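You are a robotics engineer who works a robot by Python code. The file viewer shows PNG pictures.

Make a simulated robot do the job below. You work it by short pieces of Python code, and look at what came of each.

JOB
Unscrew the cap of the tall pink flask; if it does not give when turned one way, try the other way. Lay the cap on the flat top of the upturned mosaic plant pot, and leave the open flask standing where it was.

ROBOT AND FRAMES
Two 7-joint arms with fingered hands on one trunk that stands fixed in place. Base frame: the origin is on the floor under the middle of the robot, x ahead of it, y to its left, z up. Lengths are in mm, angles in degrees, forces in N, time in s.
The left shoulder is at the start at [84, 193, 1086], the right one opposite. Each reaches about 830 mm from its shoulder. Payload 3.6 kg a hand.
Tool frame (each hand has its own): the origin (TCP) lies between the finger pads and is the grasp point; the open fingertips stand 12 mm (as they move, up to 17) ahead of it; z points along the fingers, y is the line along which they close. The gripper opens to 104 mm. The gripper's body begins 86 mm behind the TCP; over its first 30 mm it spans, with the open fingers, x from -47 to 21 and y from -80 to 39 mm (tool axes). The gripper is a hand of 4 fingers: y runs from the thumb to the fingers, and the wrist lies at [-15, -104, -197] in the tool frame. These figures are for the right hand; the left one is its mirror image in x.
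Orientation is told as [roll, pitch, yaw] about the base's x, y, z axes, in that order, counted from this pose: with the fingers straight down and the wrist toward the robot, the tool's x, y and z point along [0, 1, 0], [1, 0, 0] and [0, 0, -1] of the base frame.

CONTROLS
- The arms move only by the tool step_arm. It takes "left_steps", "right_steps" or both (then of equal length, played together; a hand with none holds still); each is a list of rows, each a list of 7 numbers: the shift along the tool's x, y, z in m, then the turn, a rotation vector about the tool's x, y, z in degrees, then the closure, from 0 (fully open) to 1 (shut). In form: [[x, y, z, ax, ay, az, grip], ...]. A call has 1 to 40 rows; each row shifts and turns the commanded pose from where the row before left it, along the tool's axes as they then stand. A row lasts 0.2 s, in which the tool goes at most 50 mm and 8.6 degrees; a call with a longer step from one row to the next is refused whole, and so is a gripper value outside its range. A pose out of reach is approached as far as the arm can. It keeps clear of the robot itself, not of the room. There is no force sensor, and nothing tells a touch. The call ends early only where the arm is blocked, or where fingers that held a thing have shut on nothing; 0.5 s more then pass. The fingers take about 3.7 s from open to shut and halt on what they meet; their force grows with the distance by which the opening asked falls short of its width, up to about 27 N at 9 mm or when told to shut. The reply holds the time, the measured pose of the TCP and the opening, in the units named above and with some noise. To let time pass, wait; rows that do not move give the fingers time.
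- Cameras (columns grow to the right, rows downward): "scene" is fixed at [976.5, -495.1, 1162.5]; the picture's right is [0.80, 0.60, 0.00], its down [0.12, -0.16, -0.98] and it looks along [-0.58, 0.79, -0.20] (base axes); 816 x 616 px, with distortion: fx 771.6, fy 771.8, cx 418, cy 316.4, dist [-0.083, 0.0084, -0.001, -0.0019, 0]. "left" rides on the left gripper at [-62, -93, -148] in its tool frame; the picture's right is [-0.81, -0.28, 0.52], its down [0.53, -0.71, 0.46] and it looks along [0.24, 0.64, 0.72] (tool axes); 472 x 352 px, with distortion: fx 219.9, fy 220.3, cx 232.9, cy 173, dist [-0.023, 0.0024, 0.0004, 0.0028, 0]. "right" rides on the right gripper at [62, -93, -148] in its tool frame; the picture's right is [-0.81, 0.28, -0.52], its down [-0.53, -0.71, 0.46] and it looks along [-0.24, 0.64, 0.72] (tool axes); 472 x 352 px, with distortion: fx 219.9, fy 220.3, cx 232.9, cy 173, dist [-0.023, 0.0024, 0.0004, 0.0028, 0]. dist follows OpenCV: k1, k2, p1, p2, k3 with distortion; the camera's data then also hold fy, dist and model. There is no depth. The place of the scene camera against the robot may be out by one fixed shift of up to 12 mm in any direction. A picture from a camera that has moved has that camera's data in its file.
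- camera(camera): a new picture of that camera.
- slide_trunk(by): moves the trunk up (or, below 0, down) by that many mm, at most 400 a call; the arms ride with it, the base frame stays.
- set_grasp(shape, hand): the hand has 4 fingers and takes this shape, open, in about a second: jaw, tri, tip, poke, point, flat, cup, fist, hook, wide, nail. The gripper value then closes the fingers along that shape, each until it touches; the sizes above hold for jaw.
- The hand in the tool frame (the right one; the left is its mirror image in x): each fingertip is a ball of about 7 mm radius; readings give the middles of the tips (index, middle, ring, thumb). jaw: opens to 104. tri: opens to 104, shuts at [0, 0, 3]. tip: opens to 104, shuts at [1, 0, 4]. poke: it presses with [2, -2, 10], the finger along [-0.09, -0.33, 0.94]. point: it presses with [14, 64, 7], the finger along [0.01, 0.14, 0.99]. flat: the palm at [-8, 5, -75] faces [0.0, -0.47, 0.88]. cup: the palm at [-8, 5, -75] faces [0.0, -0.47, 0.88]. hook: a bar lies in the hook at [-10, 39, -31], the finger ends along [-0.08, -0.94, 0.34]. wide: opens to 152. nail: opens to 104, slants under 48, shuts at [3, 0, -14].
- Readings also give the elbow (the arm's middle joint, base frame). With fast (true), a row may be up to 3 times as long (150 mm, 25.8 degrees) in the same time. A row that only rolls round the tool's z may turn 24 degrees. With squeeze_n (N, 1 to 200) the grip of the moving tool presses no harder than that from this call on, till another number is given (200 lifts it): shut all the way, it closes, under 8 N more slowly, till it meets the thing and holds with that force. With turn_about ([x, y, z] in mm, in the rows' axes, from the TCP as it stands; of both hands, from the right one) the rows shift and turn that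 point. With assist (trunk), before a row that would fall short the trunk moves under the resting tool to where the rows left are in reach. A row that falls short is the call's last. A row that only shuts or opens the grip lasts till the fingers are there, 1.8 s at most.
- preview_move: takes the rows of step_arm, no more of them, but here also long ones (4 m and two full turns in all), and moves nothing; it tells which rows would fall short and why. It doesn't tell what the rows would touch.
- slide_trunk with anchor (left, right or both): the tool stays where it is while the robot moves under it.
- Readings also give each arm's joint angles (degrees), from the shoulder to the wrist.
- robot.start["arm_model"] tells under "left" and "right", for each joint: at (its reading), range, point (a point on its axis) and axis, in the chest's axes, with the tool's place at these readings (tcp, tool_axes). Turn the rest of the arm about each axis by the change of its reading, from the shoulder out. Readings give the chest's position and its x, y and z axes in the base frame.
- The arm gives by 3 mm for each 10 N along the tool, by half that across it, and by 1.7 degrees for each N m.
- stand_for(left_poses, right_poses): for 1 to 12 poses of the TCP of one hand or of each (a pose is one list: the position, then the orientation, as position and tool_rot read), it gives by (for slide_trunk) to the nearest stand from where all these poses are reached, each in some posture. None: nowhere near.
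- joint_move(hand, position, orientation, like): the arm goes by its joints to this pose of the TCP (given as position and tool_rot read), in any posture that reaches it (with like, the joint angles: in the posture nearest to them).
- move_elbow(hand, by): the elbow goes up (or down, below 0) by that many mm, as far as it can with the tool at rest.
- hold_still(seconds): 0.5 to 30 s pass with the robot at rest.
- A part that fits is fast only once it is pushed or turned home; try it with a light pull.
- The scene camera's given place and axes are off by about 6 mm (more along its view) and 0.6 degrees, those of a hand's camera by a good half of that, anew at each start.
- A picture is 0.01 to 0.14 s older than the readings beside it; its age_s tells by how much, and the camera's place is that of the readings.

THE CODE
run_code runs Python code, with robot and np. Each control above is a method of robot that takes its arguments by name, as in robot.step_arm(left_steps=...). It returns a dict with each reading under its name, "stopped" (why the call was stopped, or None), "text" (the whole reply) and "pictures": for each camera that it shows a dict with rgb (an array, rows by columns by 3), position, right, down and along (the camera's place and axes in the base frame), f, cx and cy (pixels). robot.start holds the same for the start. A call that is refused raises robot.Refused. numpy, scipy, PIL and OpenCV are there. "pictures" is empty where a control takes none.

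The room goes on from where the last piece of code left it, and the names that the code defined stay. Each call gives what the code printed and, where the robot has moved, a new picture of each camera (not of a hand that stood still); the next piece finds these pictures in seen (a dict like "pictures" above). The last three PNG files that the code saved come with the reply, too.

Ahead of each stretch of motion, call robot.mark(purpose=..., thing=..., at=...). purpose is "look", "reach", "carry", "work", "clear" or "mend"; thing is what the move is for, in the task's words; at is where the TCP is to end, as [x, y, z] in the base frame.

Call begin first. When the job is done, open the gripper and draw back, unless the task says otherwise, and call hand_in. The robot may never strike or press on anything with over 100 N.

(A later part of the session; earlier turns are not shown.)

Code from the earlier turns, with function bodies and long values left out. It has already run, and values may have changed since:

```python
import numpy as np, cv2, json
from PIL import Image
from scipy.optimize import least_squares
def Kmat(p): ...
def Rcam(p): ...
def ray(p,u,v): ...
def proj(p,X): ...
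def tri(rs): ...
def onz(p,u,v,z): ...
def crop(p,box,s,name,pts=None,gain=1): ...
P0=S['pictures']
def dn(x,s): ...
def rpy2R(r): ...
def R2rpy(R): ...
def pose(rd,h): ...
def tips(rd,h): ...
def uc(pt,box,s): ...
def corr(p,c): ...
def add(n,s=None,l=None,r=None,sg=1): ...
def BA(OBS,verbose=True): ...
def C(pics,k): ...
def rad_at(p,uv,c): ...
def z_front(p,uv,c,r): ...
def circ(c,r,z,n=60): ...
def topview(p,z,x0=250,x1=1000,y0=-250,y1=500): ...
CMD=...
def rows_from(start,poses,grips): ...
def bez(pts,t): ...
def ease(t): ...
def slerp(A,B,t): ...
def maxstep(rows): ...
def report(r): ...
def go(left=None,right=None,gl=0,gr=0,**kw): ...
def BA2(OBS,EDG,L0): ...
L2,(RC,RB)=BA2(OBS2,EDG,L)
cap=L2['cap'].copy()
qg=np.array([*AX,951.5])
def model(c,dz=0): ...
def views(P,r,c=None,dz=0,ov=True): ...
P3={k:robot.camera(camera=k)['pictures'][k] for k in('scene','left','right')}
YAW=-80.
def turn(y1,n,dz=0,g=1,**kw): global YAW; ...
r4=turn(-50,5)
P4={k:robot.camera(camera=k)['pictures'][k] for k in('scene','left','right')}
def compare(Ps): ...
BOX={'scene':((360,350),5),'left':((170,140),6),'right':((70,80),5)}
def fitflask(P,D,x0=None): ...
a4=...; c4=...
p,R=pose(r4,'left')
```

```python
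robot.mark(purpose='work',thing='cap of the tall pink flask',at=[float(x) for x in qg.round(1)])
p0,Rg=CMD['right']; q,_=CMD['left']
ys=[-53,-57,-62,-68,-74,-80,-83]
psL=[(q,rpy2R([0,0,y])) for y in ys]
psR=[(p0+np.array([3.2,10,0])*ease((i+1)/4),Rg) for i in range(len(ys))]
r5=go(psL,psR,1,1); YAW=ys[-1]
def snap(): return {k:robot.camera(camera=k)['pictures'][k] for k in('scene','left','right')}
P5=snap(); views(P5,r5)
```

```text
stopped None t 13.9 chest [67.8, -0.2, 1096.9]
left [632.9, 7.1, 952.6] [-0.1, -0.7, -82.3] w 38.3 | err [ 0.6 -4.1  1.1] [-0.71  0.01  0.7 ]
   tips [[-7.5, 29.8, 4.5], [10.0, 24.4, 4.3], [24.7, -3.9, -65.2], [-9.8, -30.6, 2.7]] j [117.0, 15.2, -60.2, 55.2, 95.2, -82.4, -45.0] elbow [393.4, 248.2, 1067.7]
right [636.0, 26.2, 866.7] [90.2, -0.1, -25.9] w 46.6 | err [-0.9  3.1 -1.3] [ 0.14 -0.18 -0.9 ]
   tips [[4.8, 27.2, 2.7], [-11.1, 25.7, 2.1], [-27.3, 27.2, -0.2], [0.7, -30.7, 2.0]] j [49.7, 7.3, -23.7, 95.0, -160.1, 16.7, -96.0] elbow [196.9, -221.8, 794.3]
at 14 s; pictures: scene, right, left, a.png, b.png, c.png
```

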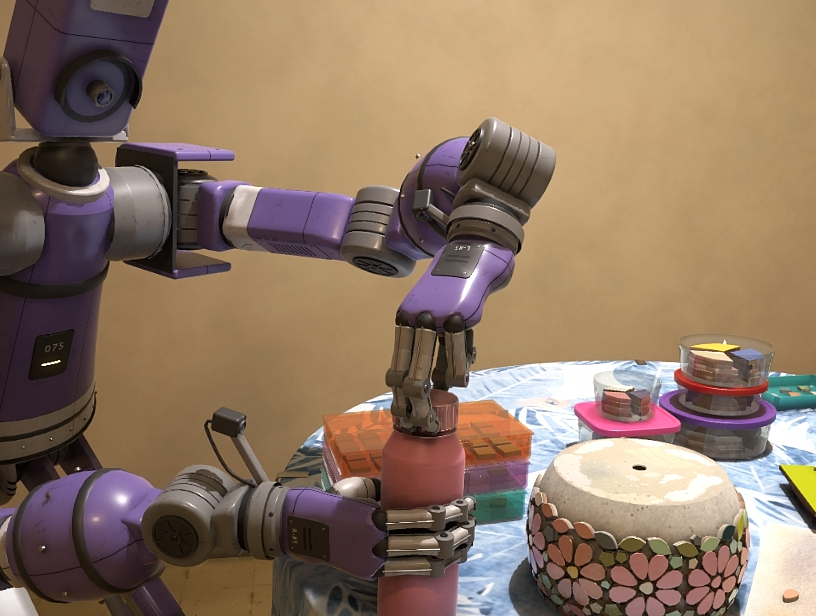

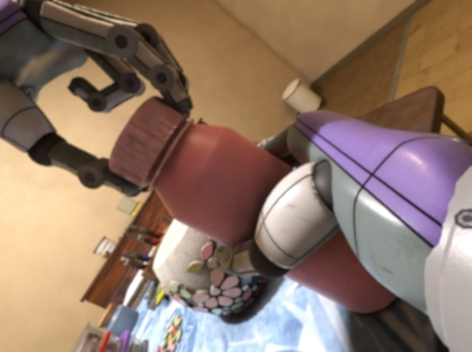

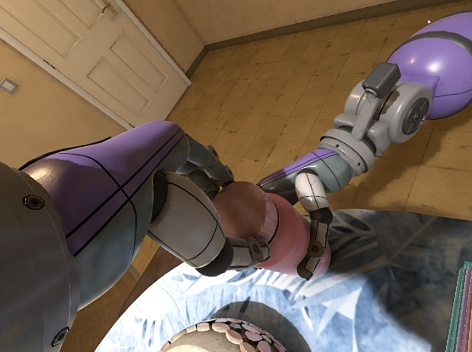

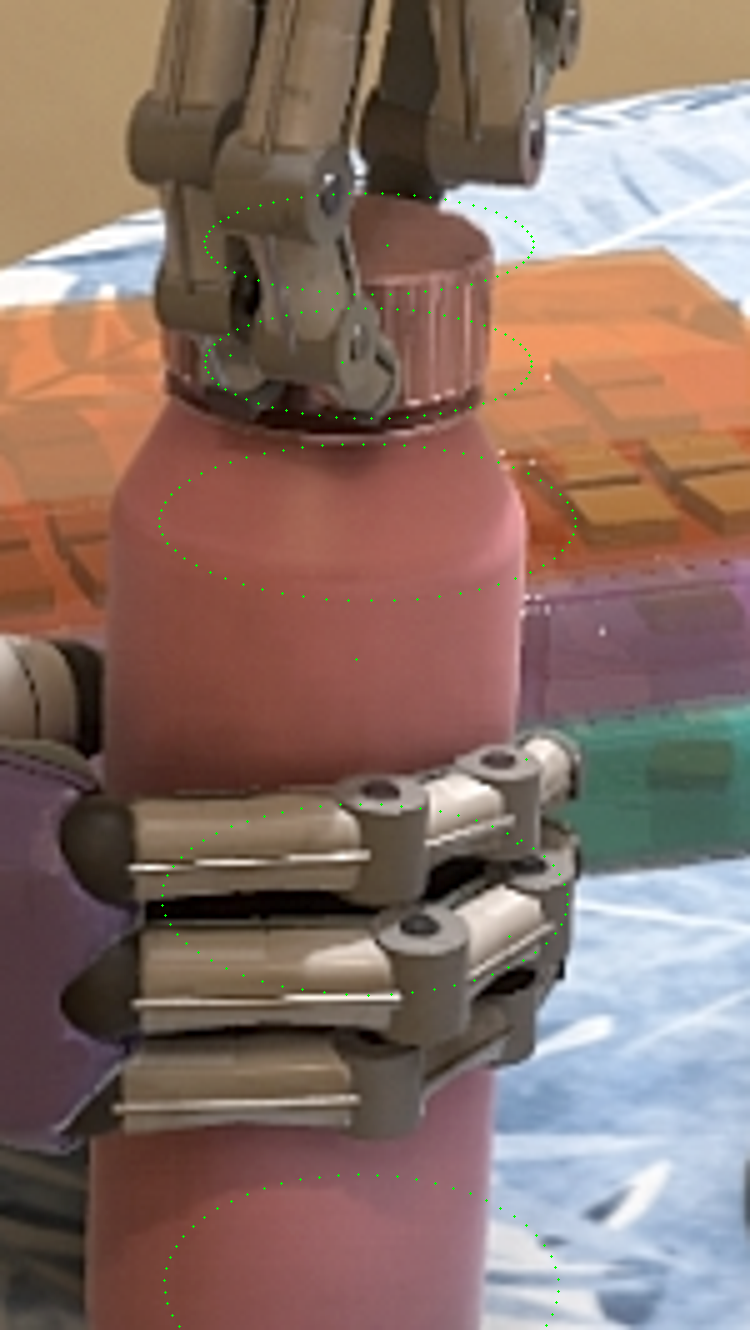

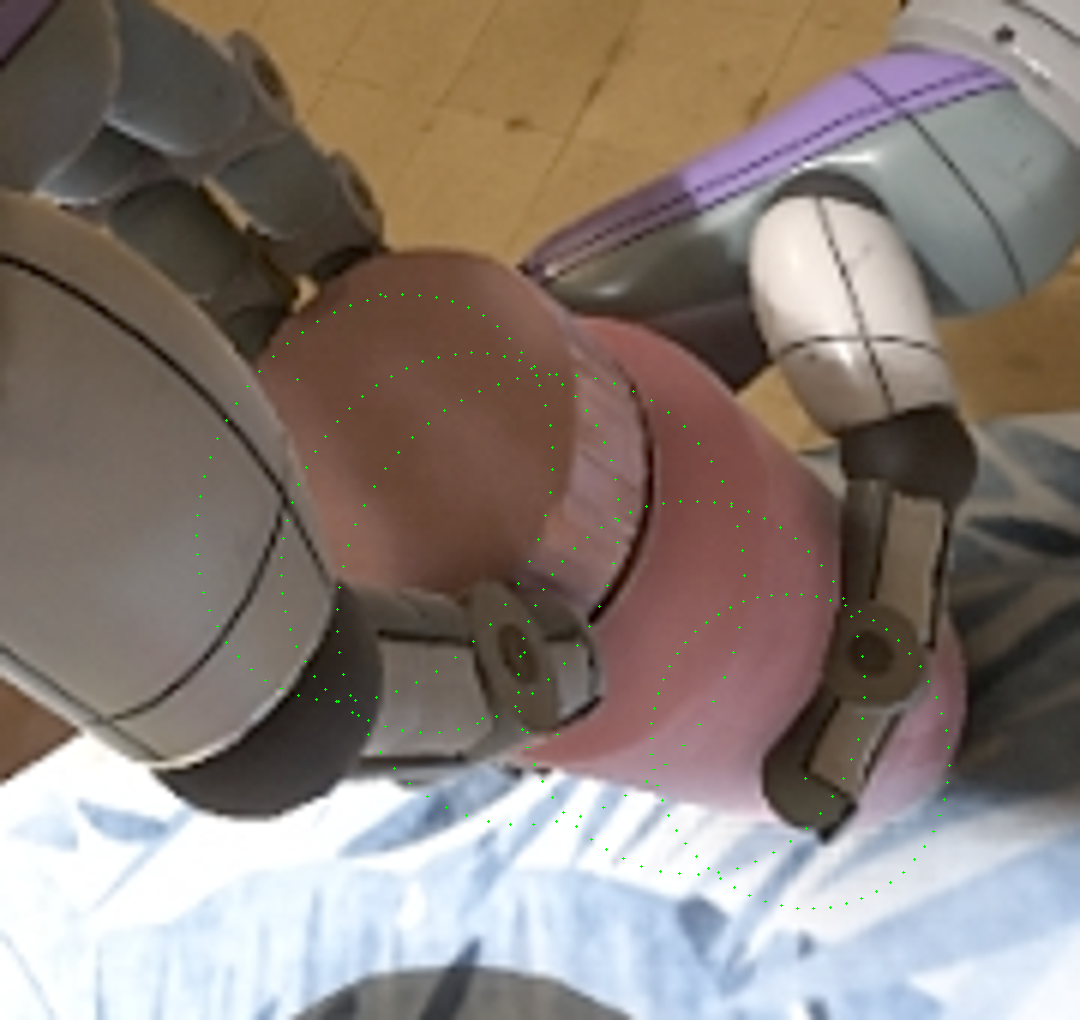

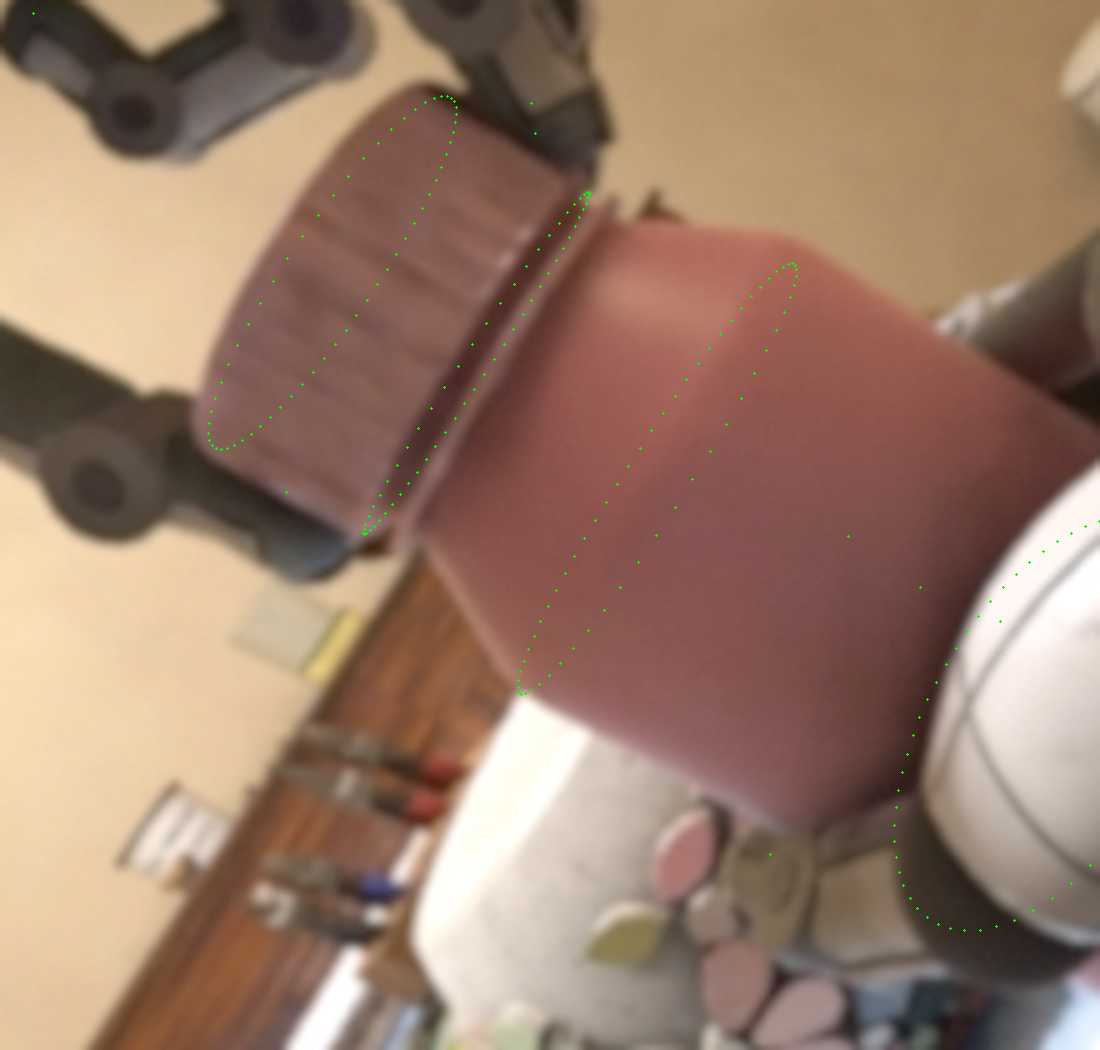

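```python
c5,a5=fitflask(P5,{('scene','body'):[(110,560),(104,770),(88,1180),(86,1310),(524,560),(519,700),(494,1120),(485,1310)],
('scene','side'):[(164,350),(492,280),(488,370)],
('right','body'):[(830,259),(1060,402),(560,714),(700,780)],('right','side'):[(470,107),(550,158),(240,476),(320,520)],('right','top'):[(335,147),(280,228),(225,335)],
('left','top'):[(430,247),(320,287),(510,268),(576,410),(560,500),(535,545)],('left','body'):[(780,430),(830,478),(600,777),(740,810)]})
p,R=pose(r5,'right'); print('in right tool',((c5-a5*91-p)@R).round(1),(a5@R).round(3))
p,R=pose(r5,'left'); print('in left tool',((c5-a5*11-p)@R).round(1))
# unwrap the flask's surface to look for marks
def unwrap(P,k,c,a,gain=1.3):
    p=C(P,k); e1=np.cross([0,1,0],a); e1/=np.linalg.norm(e1); e2=np.cross(a,e1)
    v=p['position']-c; a0=np.arctan2(v@e2,v@e1)
    th=np.radians({'scene':-56,'right':-146,'left':135}[k]+np.arange(-80,80,.33)); h=np.arange(-3,70,.16)
    T,H=np.meshgrid(th,h); Rr=np.interp(H,[0,21,22,28,47,200],[RC,RC,26,26,RB,RB])
    X=c+Rr[...,None]*(np.cos(T)[...,None]*e1+np.sin(T)[...,None]*e2)-H[...,None]*a
    uv=proj(p,X.reshape(-1,3)).reshape(*T.shape,2).astype(np.float32)
    im=cv2.remap(p['rgb'],uv[...,0],uv[...,1],cv2.INTER_CUBIC); return (255*(im/255.)**(1/gain)).astype(np.uint8)
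c3=np.array([632,10.5,959.1]); up=np.array([0,0,1.])
for k,nm in(('scene','a.png'),('right','b.png'),('left','c.png')):
    Image.fromarray(np.hstack([unwrap(P3,k,c3,up),unwrap(P4,k,c4,a4),unwrap(P5,k,c5,a5)])).save(nm)
```

```text
top [626.5   7.9 960.1] lean [0.69 2.9 ] at hand [625.4   3.3 869.2] foot [624.1  -2.3 758.3] res [-0.7 -0.9 -0.5 -0.9  0.3  0.8  0.7  1.1 -0.7  0.2  0.4 -1.1 -0.5  0.2 -0.4 -1.3 -1.4  0.7  0.8 -0.9 -1.1 -1.2  1.   1.3  0.8 -0.8 -1.  -1.4  2.2  2.6 -1.6
 -2.1  0. ]
in right tool [  2.6   0.5 -25.2] [ 0.998 -0.01   0.054]
in left tool [-6.4 -1.1  3.5]
at 14 s; pictures: a.png, b.png, c.png
```

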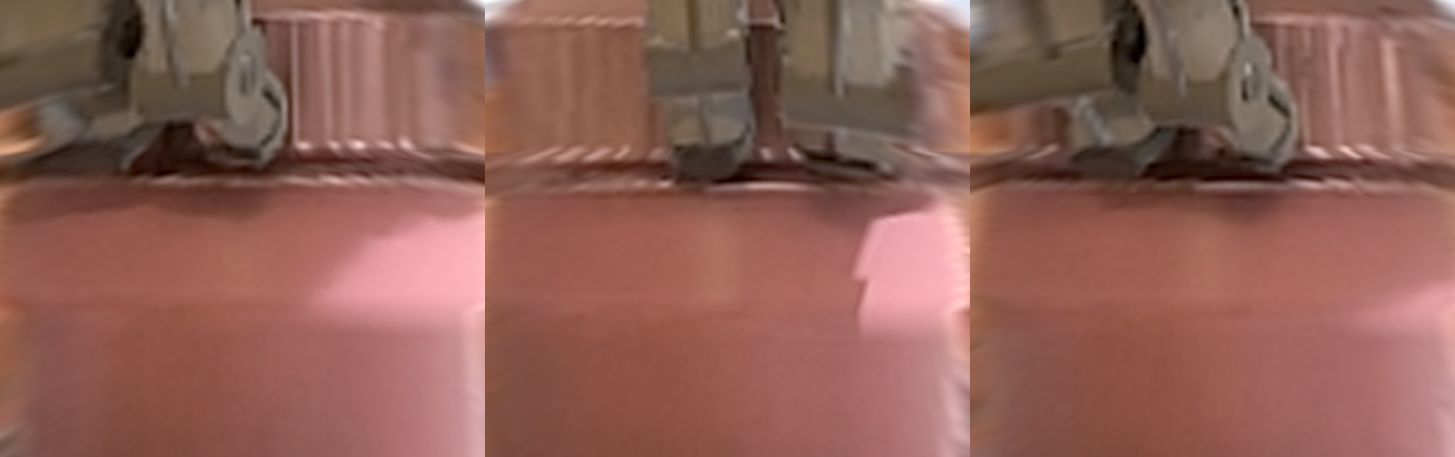

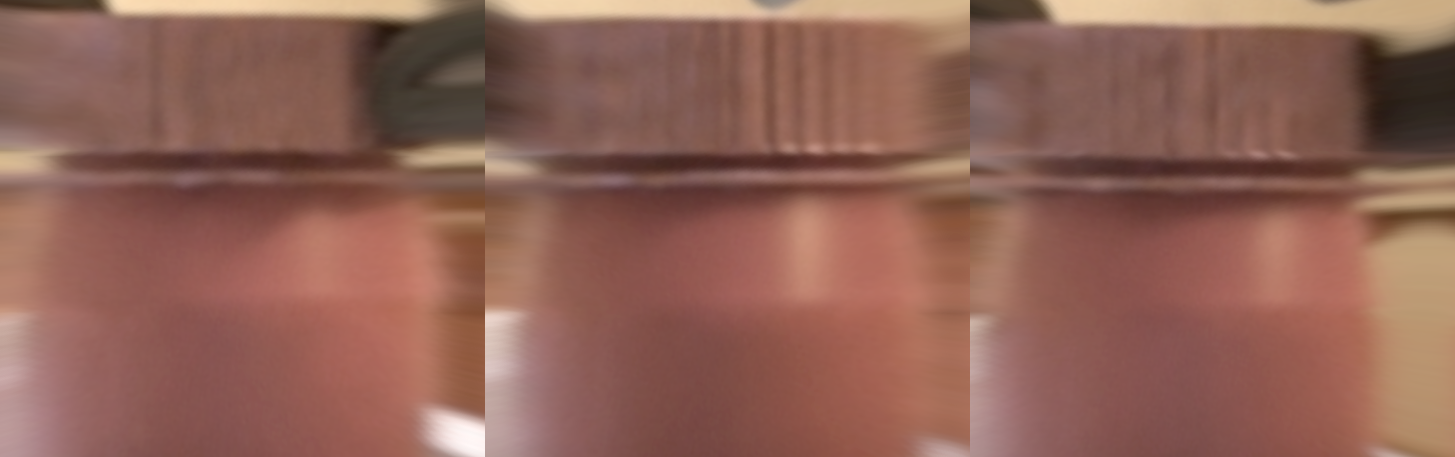

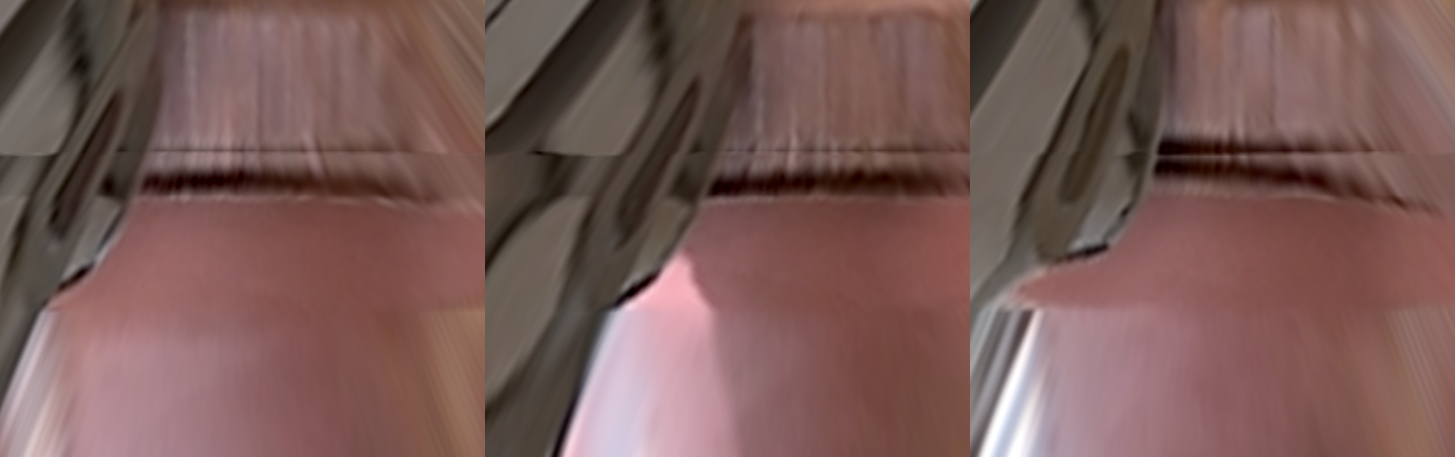

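```python
p0,Rg=CMD['right']; q,_=CMD['left']; p1=p0+Rg[:,2]*19
robot.mark(purpose='mend',thing='tall pink flask',at=[float(x) for x in p1.round(1)])
ys=[-83,-84,-85,-87,-91,-96,-100]
psL=[(q,rpy2R([0,0,y])) for y in ys]
psR=[(p0+(p1-p0)*ease((i+1)/5),Rg) for i in range(len(ys))]
print(robot.preview_move(left_steps=rows_from(CMD['left'],psL,1),right_steps=rows_from(CMD['right'],psR,1))['text'])
r6=go(psL,psR,1,1); YAW=ys[-1]
P6=snap(); views(P6,r6)
```

```text
every row is in reach
left fingertips at the last pose, as now bent (base frame): [[621.0, -18.0, 948.0], [638.0, -16.0, 948.0], [658.0, 10.0, 1017.0], [628.0, 43.0, 949.0]]
right fingertips at the last pose, as now bent (base frame): [[671.0, 32.0, 873.0], [669.0, 32.0, 857.0], [670.0, 29.0, 841.0], [618.0, 56.0, 868.0]]
stopped None t 15.8 chest [67.7, -0.2, 1097.1]
left [633.0, 9.2, 951.6] [0.1, -0.6, -97.6] w 38.3 | err [ 0.7 -2.   0.1] [-0.61 -0.01  2.4 ]
   tips [[-8.5, 29.1, 4.2], [10.0, 24.4, 4.3], [24.7, -3.9, -65.2], [-6.0, -32.0, 2.9]] j [120.5, 7.1, -58.8, 36.2, 98.5, -92.0, -67.5] elbow [399.8, 207.3, 1086.8]
right [644.3, 39.4, 866.5] [90.4, 0.1, -27.3] w 43.6 | err [-0.6 -0.9 -1.5] [ 0.4  -0.09 -2.3 ]
   tips [[5.5, 26.8, 2.1], [-10.5, 24.3, 1.2], [-28.0, 28.2, 0.3], [0.6, -26.9, 0.6]] j [49.6, 1.4, -20.9, 92.3, -159.7, 17.1, -102.2] elbow [195.4, -191.7, 795.0]
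at 16 s; pictures: scene, right, left, a.png, b.png, c.png
```

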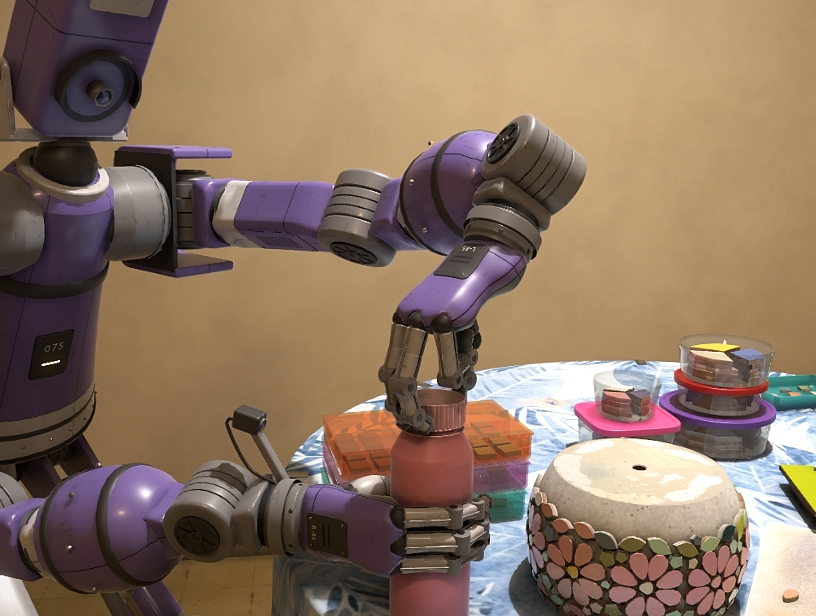

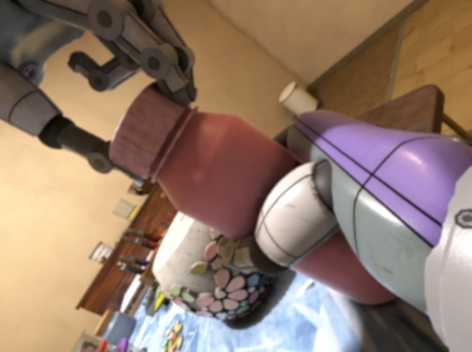

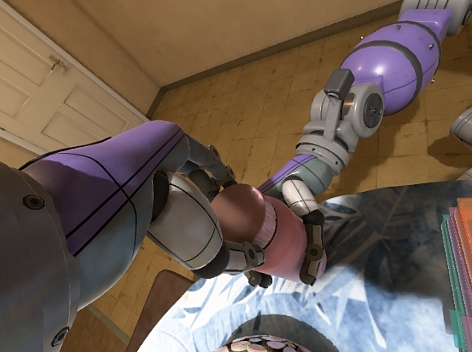

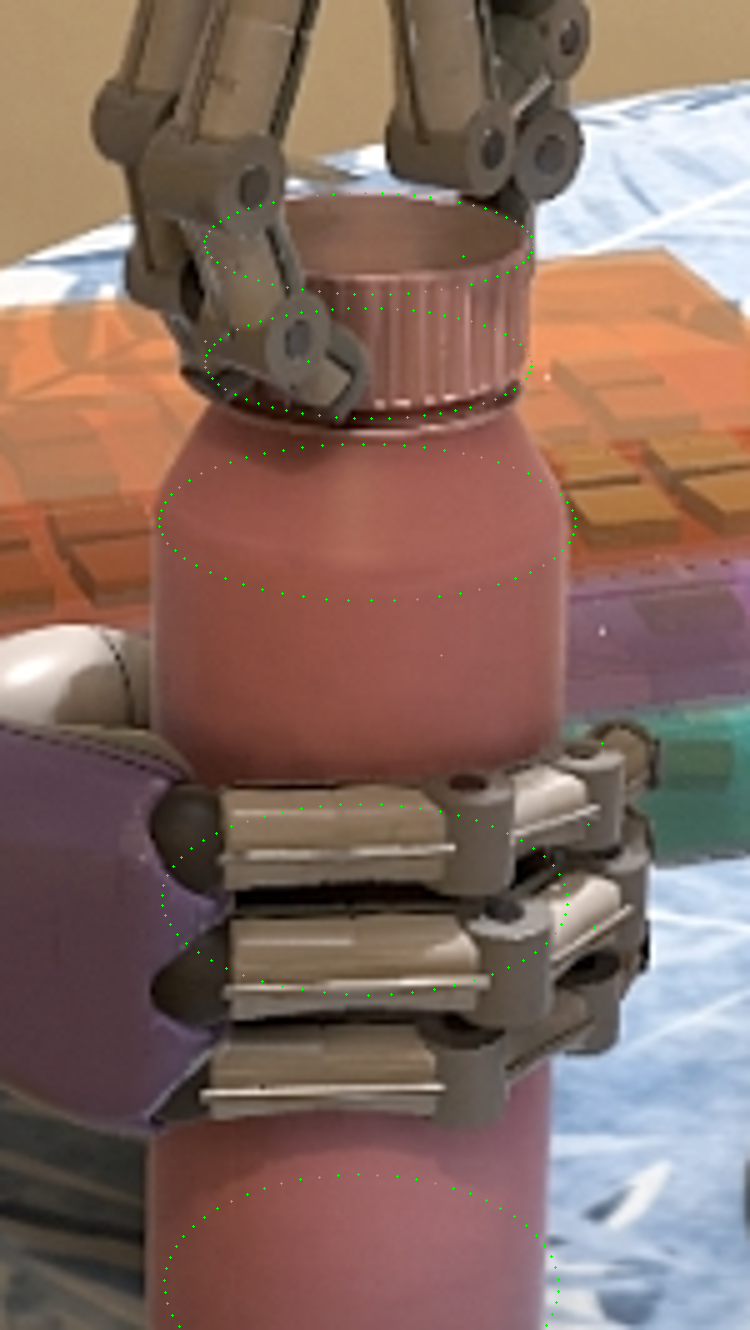

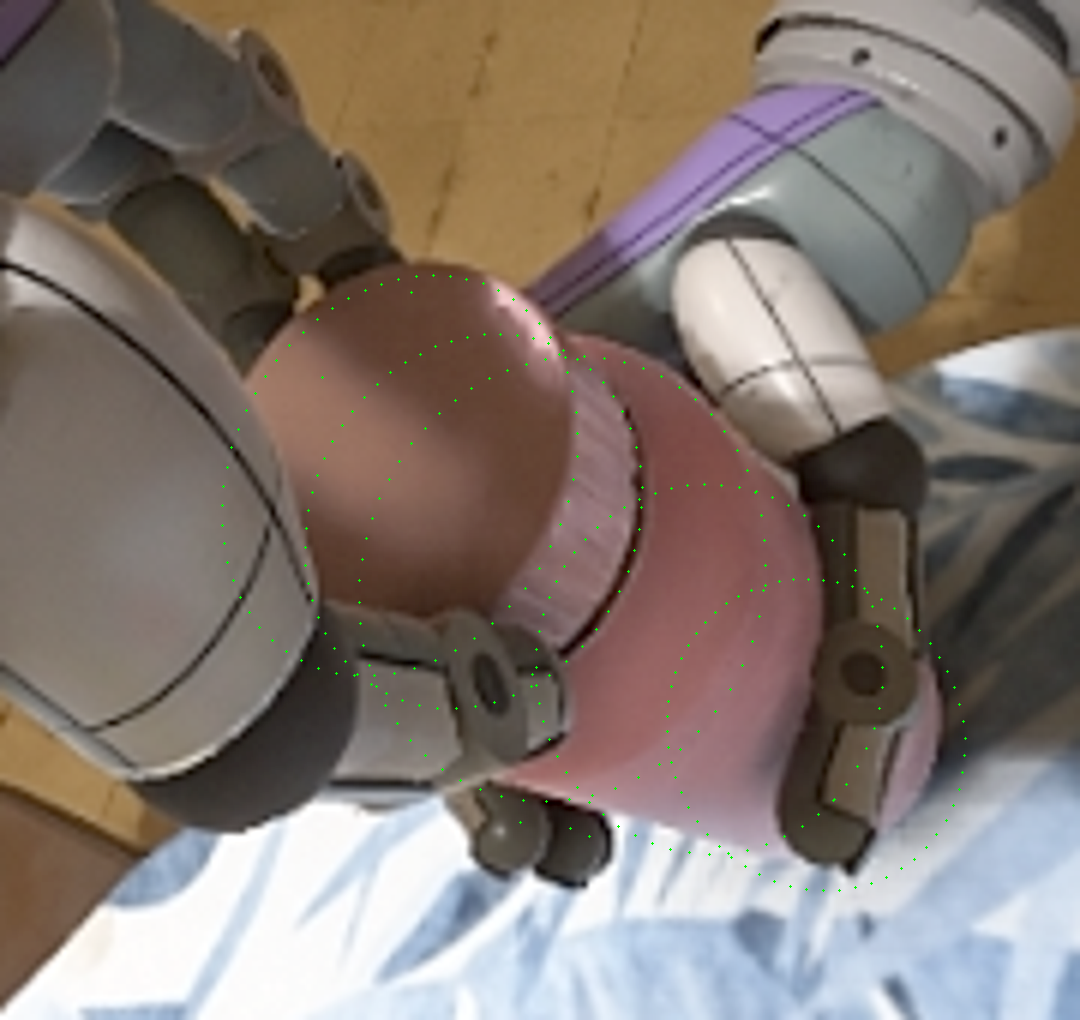

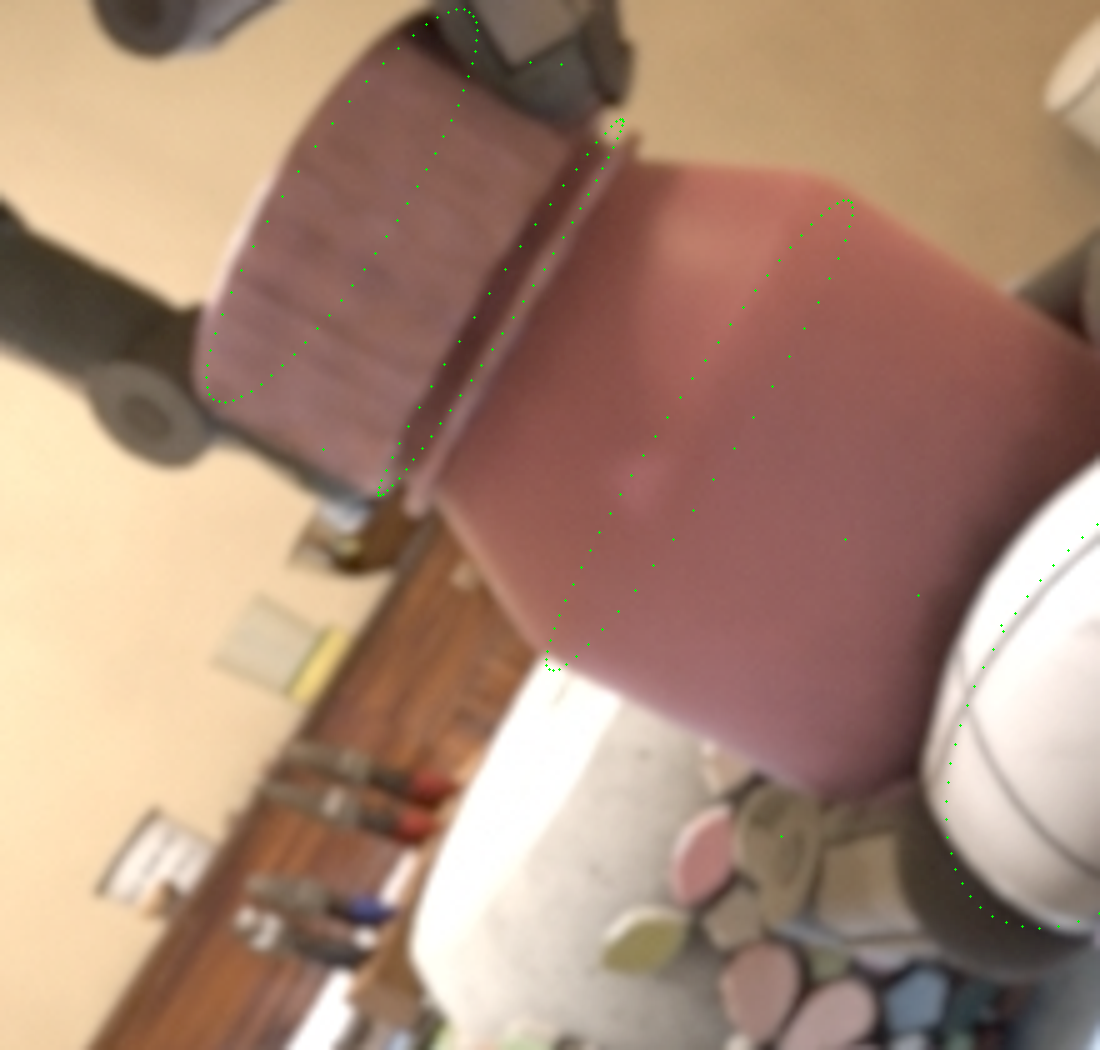

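```python
robot.mark(purpose='work',thing='cap of the tall pink flask',at=[float(x) for x in CMD['left'][0].round(1)])
r7=turn(-58,6)
P7=snap(); views(P7,r7)
```

```text
stopped None t 17.5 chest [68.1, -0.3, 1097.1]
left [631.6, 8.9, 952.1] [-0.4, -0.6, -58.8] w 35.8 | err [-0.7 -2.3  0.6] [-0.72  0.03 -0.8 ]
   tips [[-10.2, 25.1, 2.8], [6.0, 27.6, 3.9], [24.7, -3.9, -65.2], [15.6, -30.4, 0.6]] j [115.7, 22.5, -64.2, 73.3, 83.9, -72.6, -11.8] elbow [379.3, 288.9, 1056.6]
right [645.8, 43.0, 866.8] [90.3, 0.8, -24.4] w 43.6 | err [ 0.9  2.7 -1.2] [0.61 0.6  0.6 ]
   tips [[5.9, 26.7, 1.9], [-10.5, 24.3, 1.2], [-28.3, 27.3, -0.4], [1.3, -25.6, 0.9]] j [51.8, 5.1, -24.0, 91.4, -155.0, 16.5, -101.4] elbow [211.8, -208.0, 799.1]
at 17 s; pictures: scene, left, a.png, b.png, c.png
```

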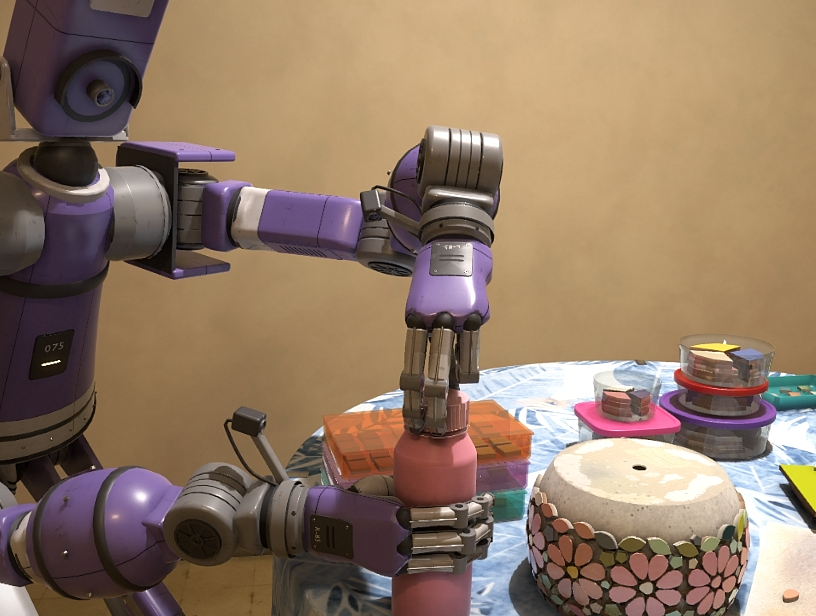

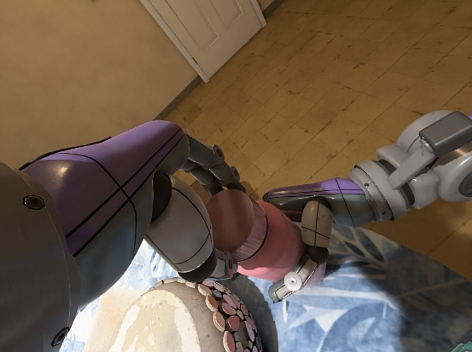

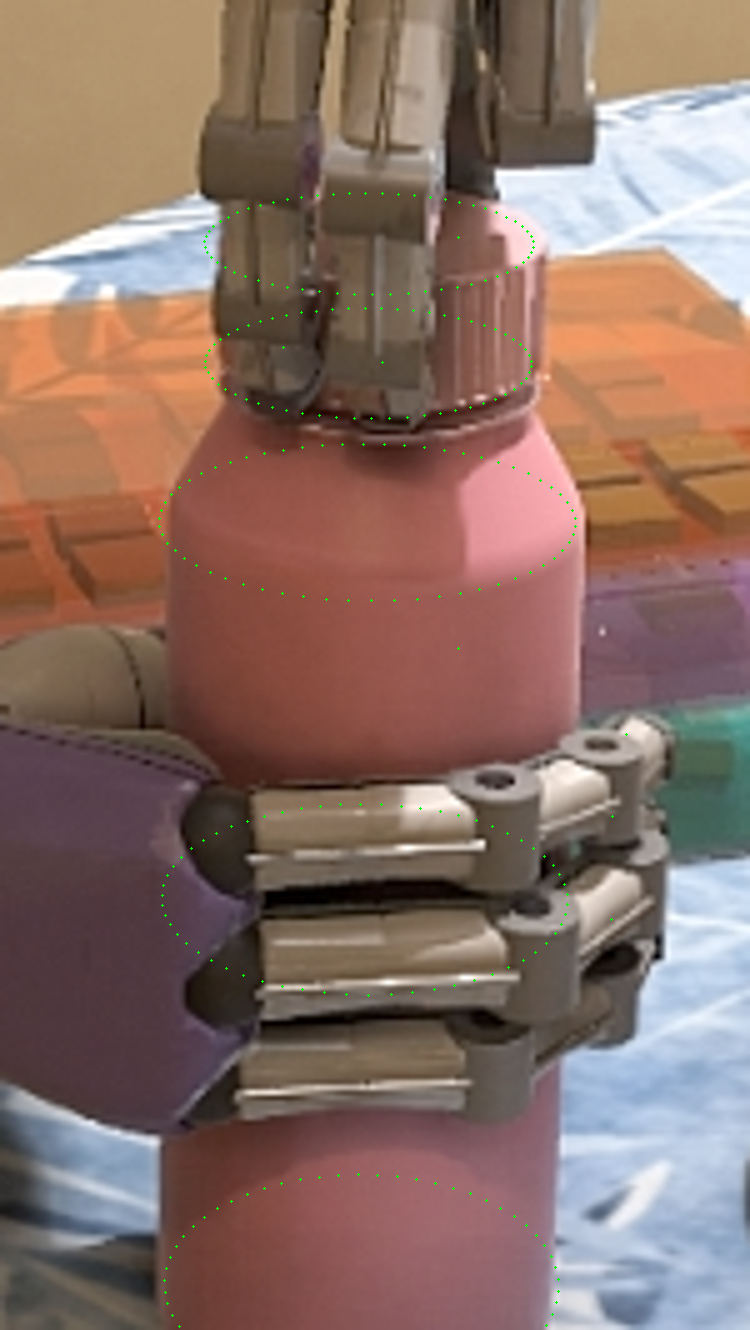

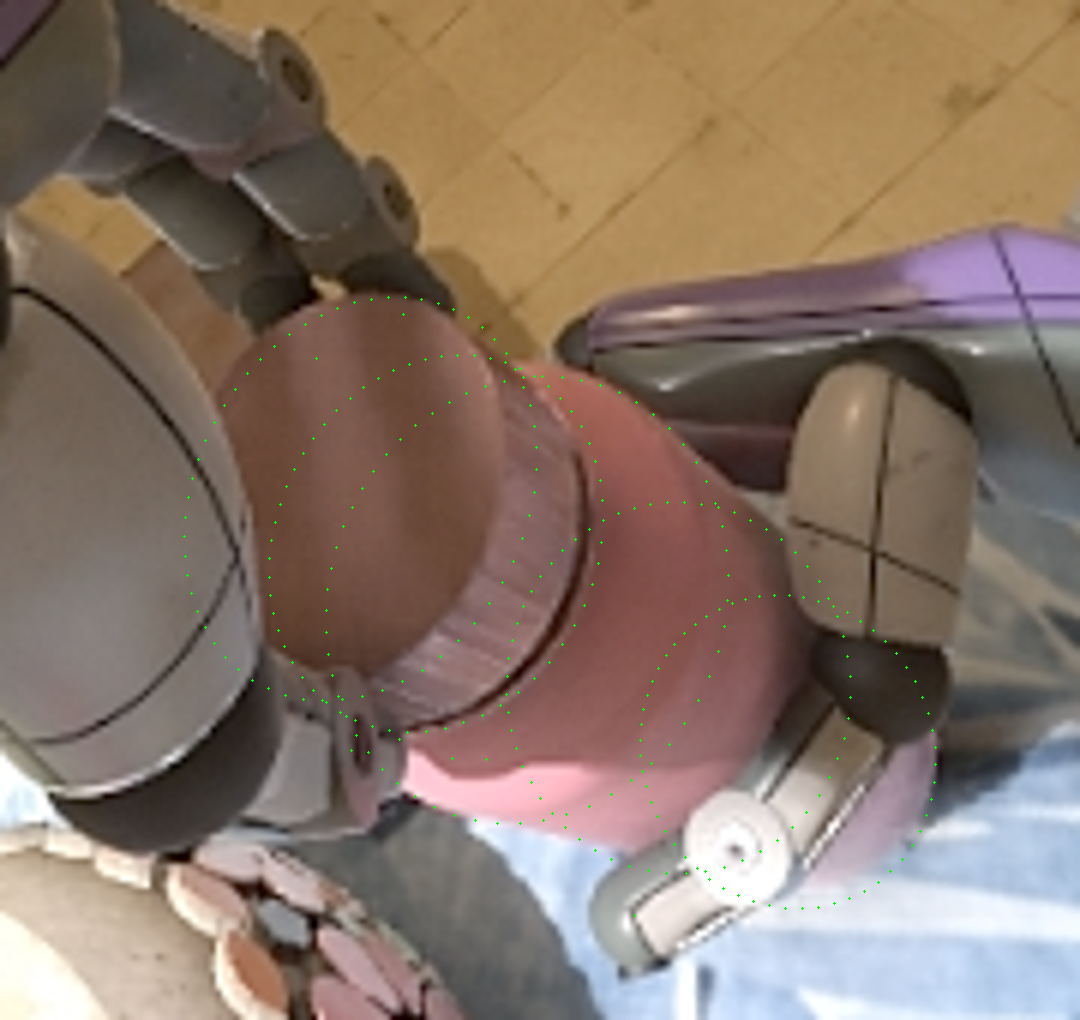

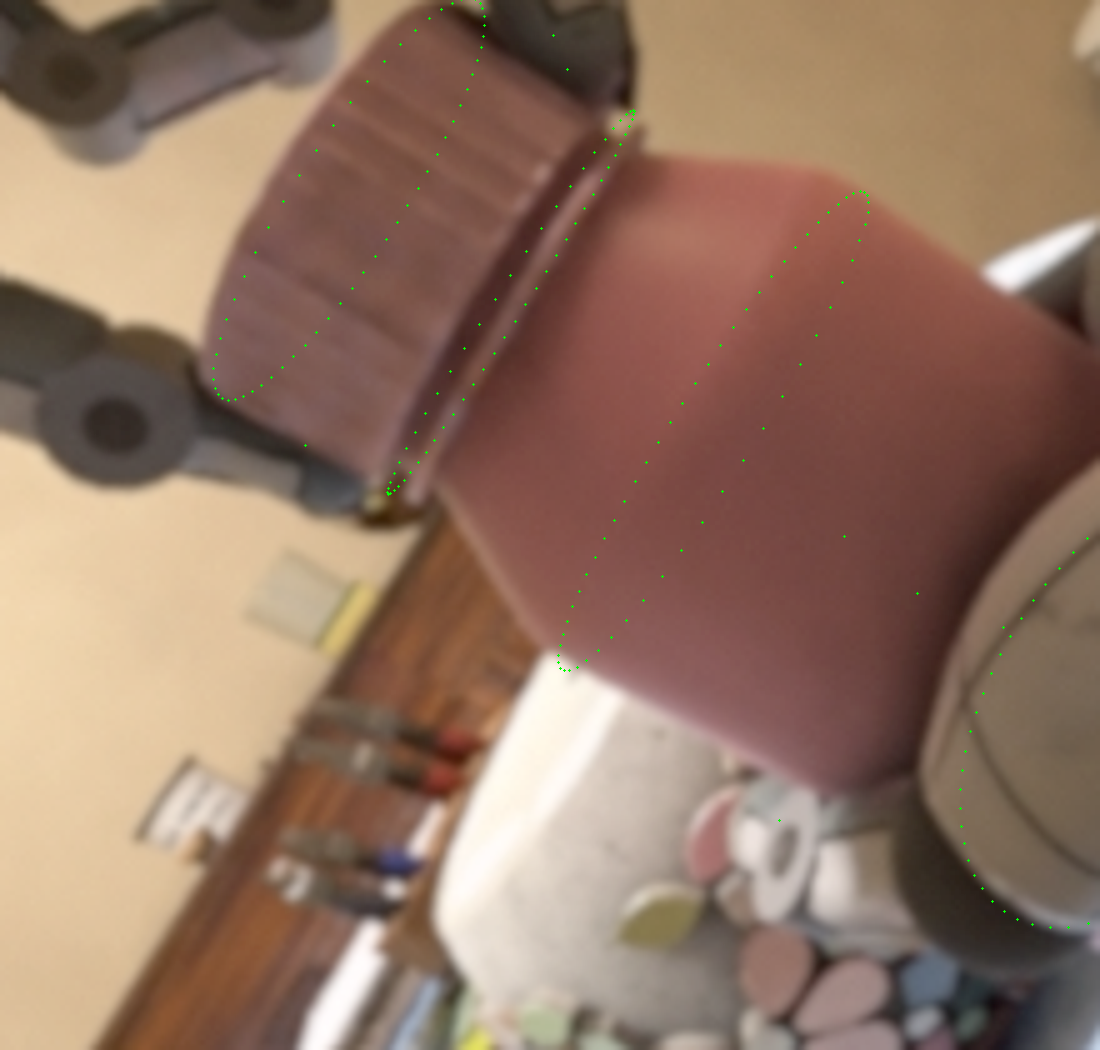

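```python
from scipy.ndimage import map_coordinates, gaussian_filter
def strip(P,c0=(158,143),ang=29,L=46,W=34,s=8):
    a=np.radians(ang); d=np.array([np.cos(a),np.sin(a)]); n=np.array([d[1],-d[0]])
    t,w=np.meshgrid(np.arange(-L,L,1/s),np.arange(-W,W,1/s),indexing='ij')
    u=c0[0]+t*d[0]+w*n[0]; v=c0[1]+t*d[1]+w*n[1]
    return cv2.remap(P['right']['rgb'],u.astype(np.float32),v.astype(np.float32),cv2.INTER_CUBIC)
A,B=strip(P6),strip(P7)
im=np.hstack([A,B]).astype(float); im=np.clip((im-50)*2.2,0,255).astype(np.uint8)
Image.fromarray(im).save('a.png')
import matplotlib
```

```text
Traceback (most recent call last):
  File "code22", line 11, in <module>
    import matplotlib
ModuleNotFoundError: No module named 'matplotlib'
at 17 s; pictures: a.png
```

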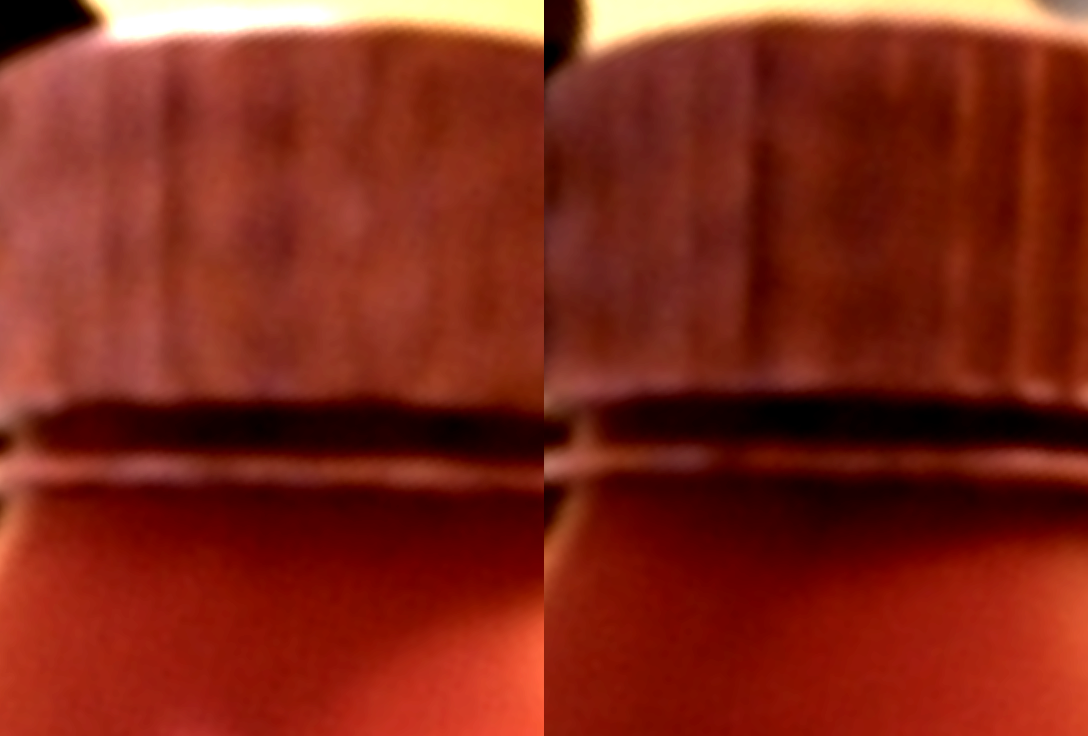

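```python
r8=turn(-42,2)
P8=snap(); views(P8,r8)
```

```text
stopped None t 18.4 chest [68.0, 0.6, 1096.4]
left [634.6, 11.9, 952.1] [-0.3, -0.4, -42.9] w 37.2 | err [2.3 0.7 0.6] [-0.49 -0.09 -0.9 ]
   tips [[-8.7, 27.6, 4.3], [7.9, 25.9, 3.5], [24.7, -3.9, -65.2], [-2.3, -33.0, 2.8]] j [117.6, 24.6, -68.6, 80.1, 74.9, -70.7, 10.3] elbow [380.2, 297.9, 1067.3]
right [644.9, 39.9, 866.7] [90.4, 0.5, -23.7] w 43.9 | err [-0.  -0.4 -1.3] [0.57 0.29 1.3 ]
   tips [[5.9, 28.4, 2.8], [-10.5, 24.3, 1.2], [-27.6, 27.5, -1.0], [-1.5, -27.2, 1.6]] j [52.4, 6.5, -24.7, 91.6, -153.7, 16.3, -101.2] elbow [211.9, -215.3, 797.9]
at 18 s; pictures: scene, left, a.png, b.png, c.png
```

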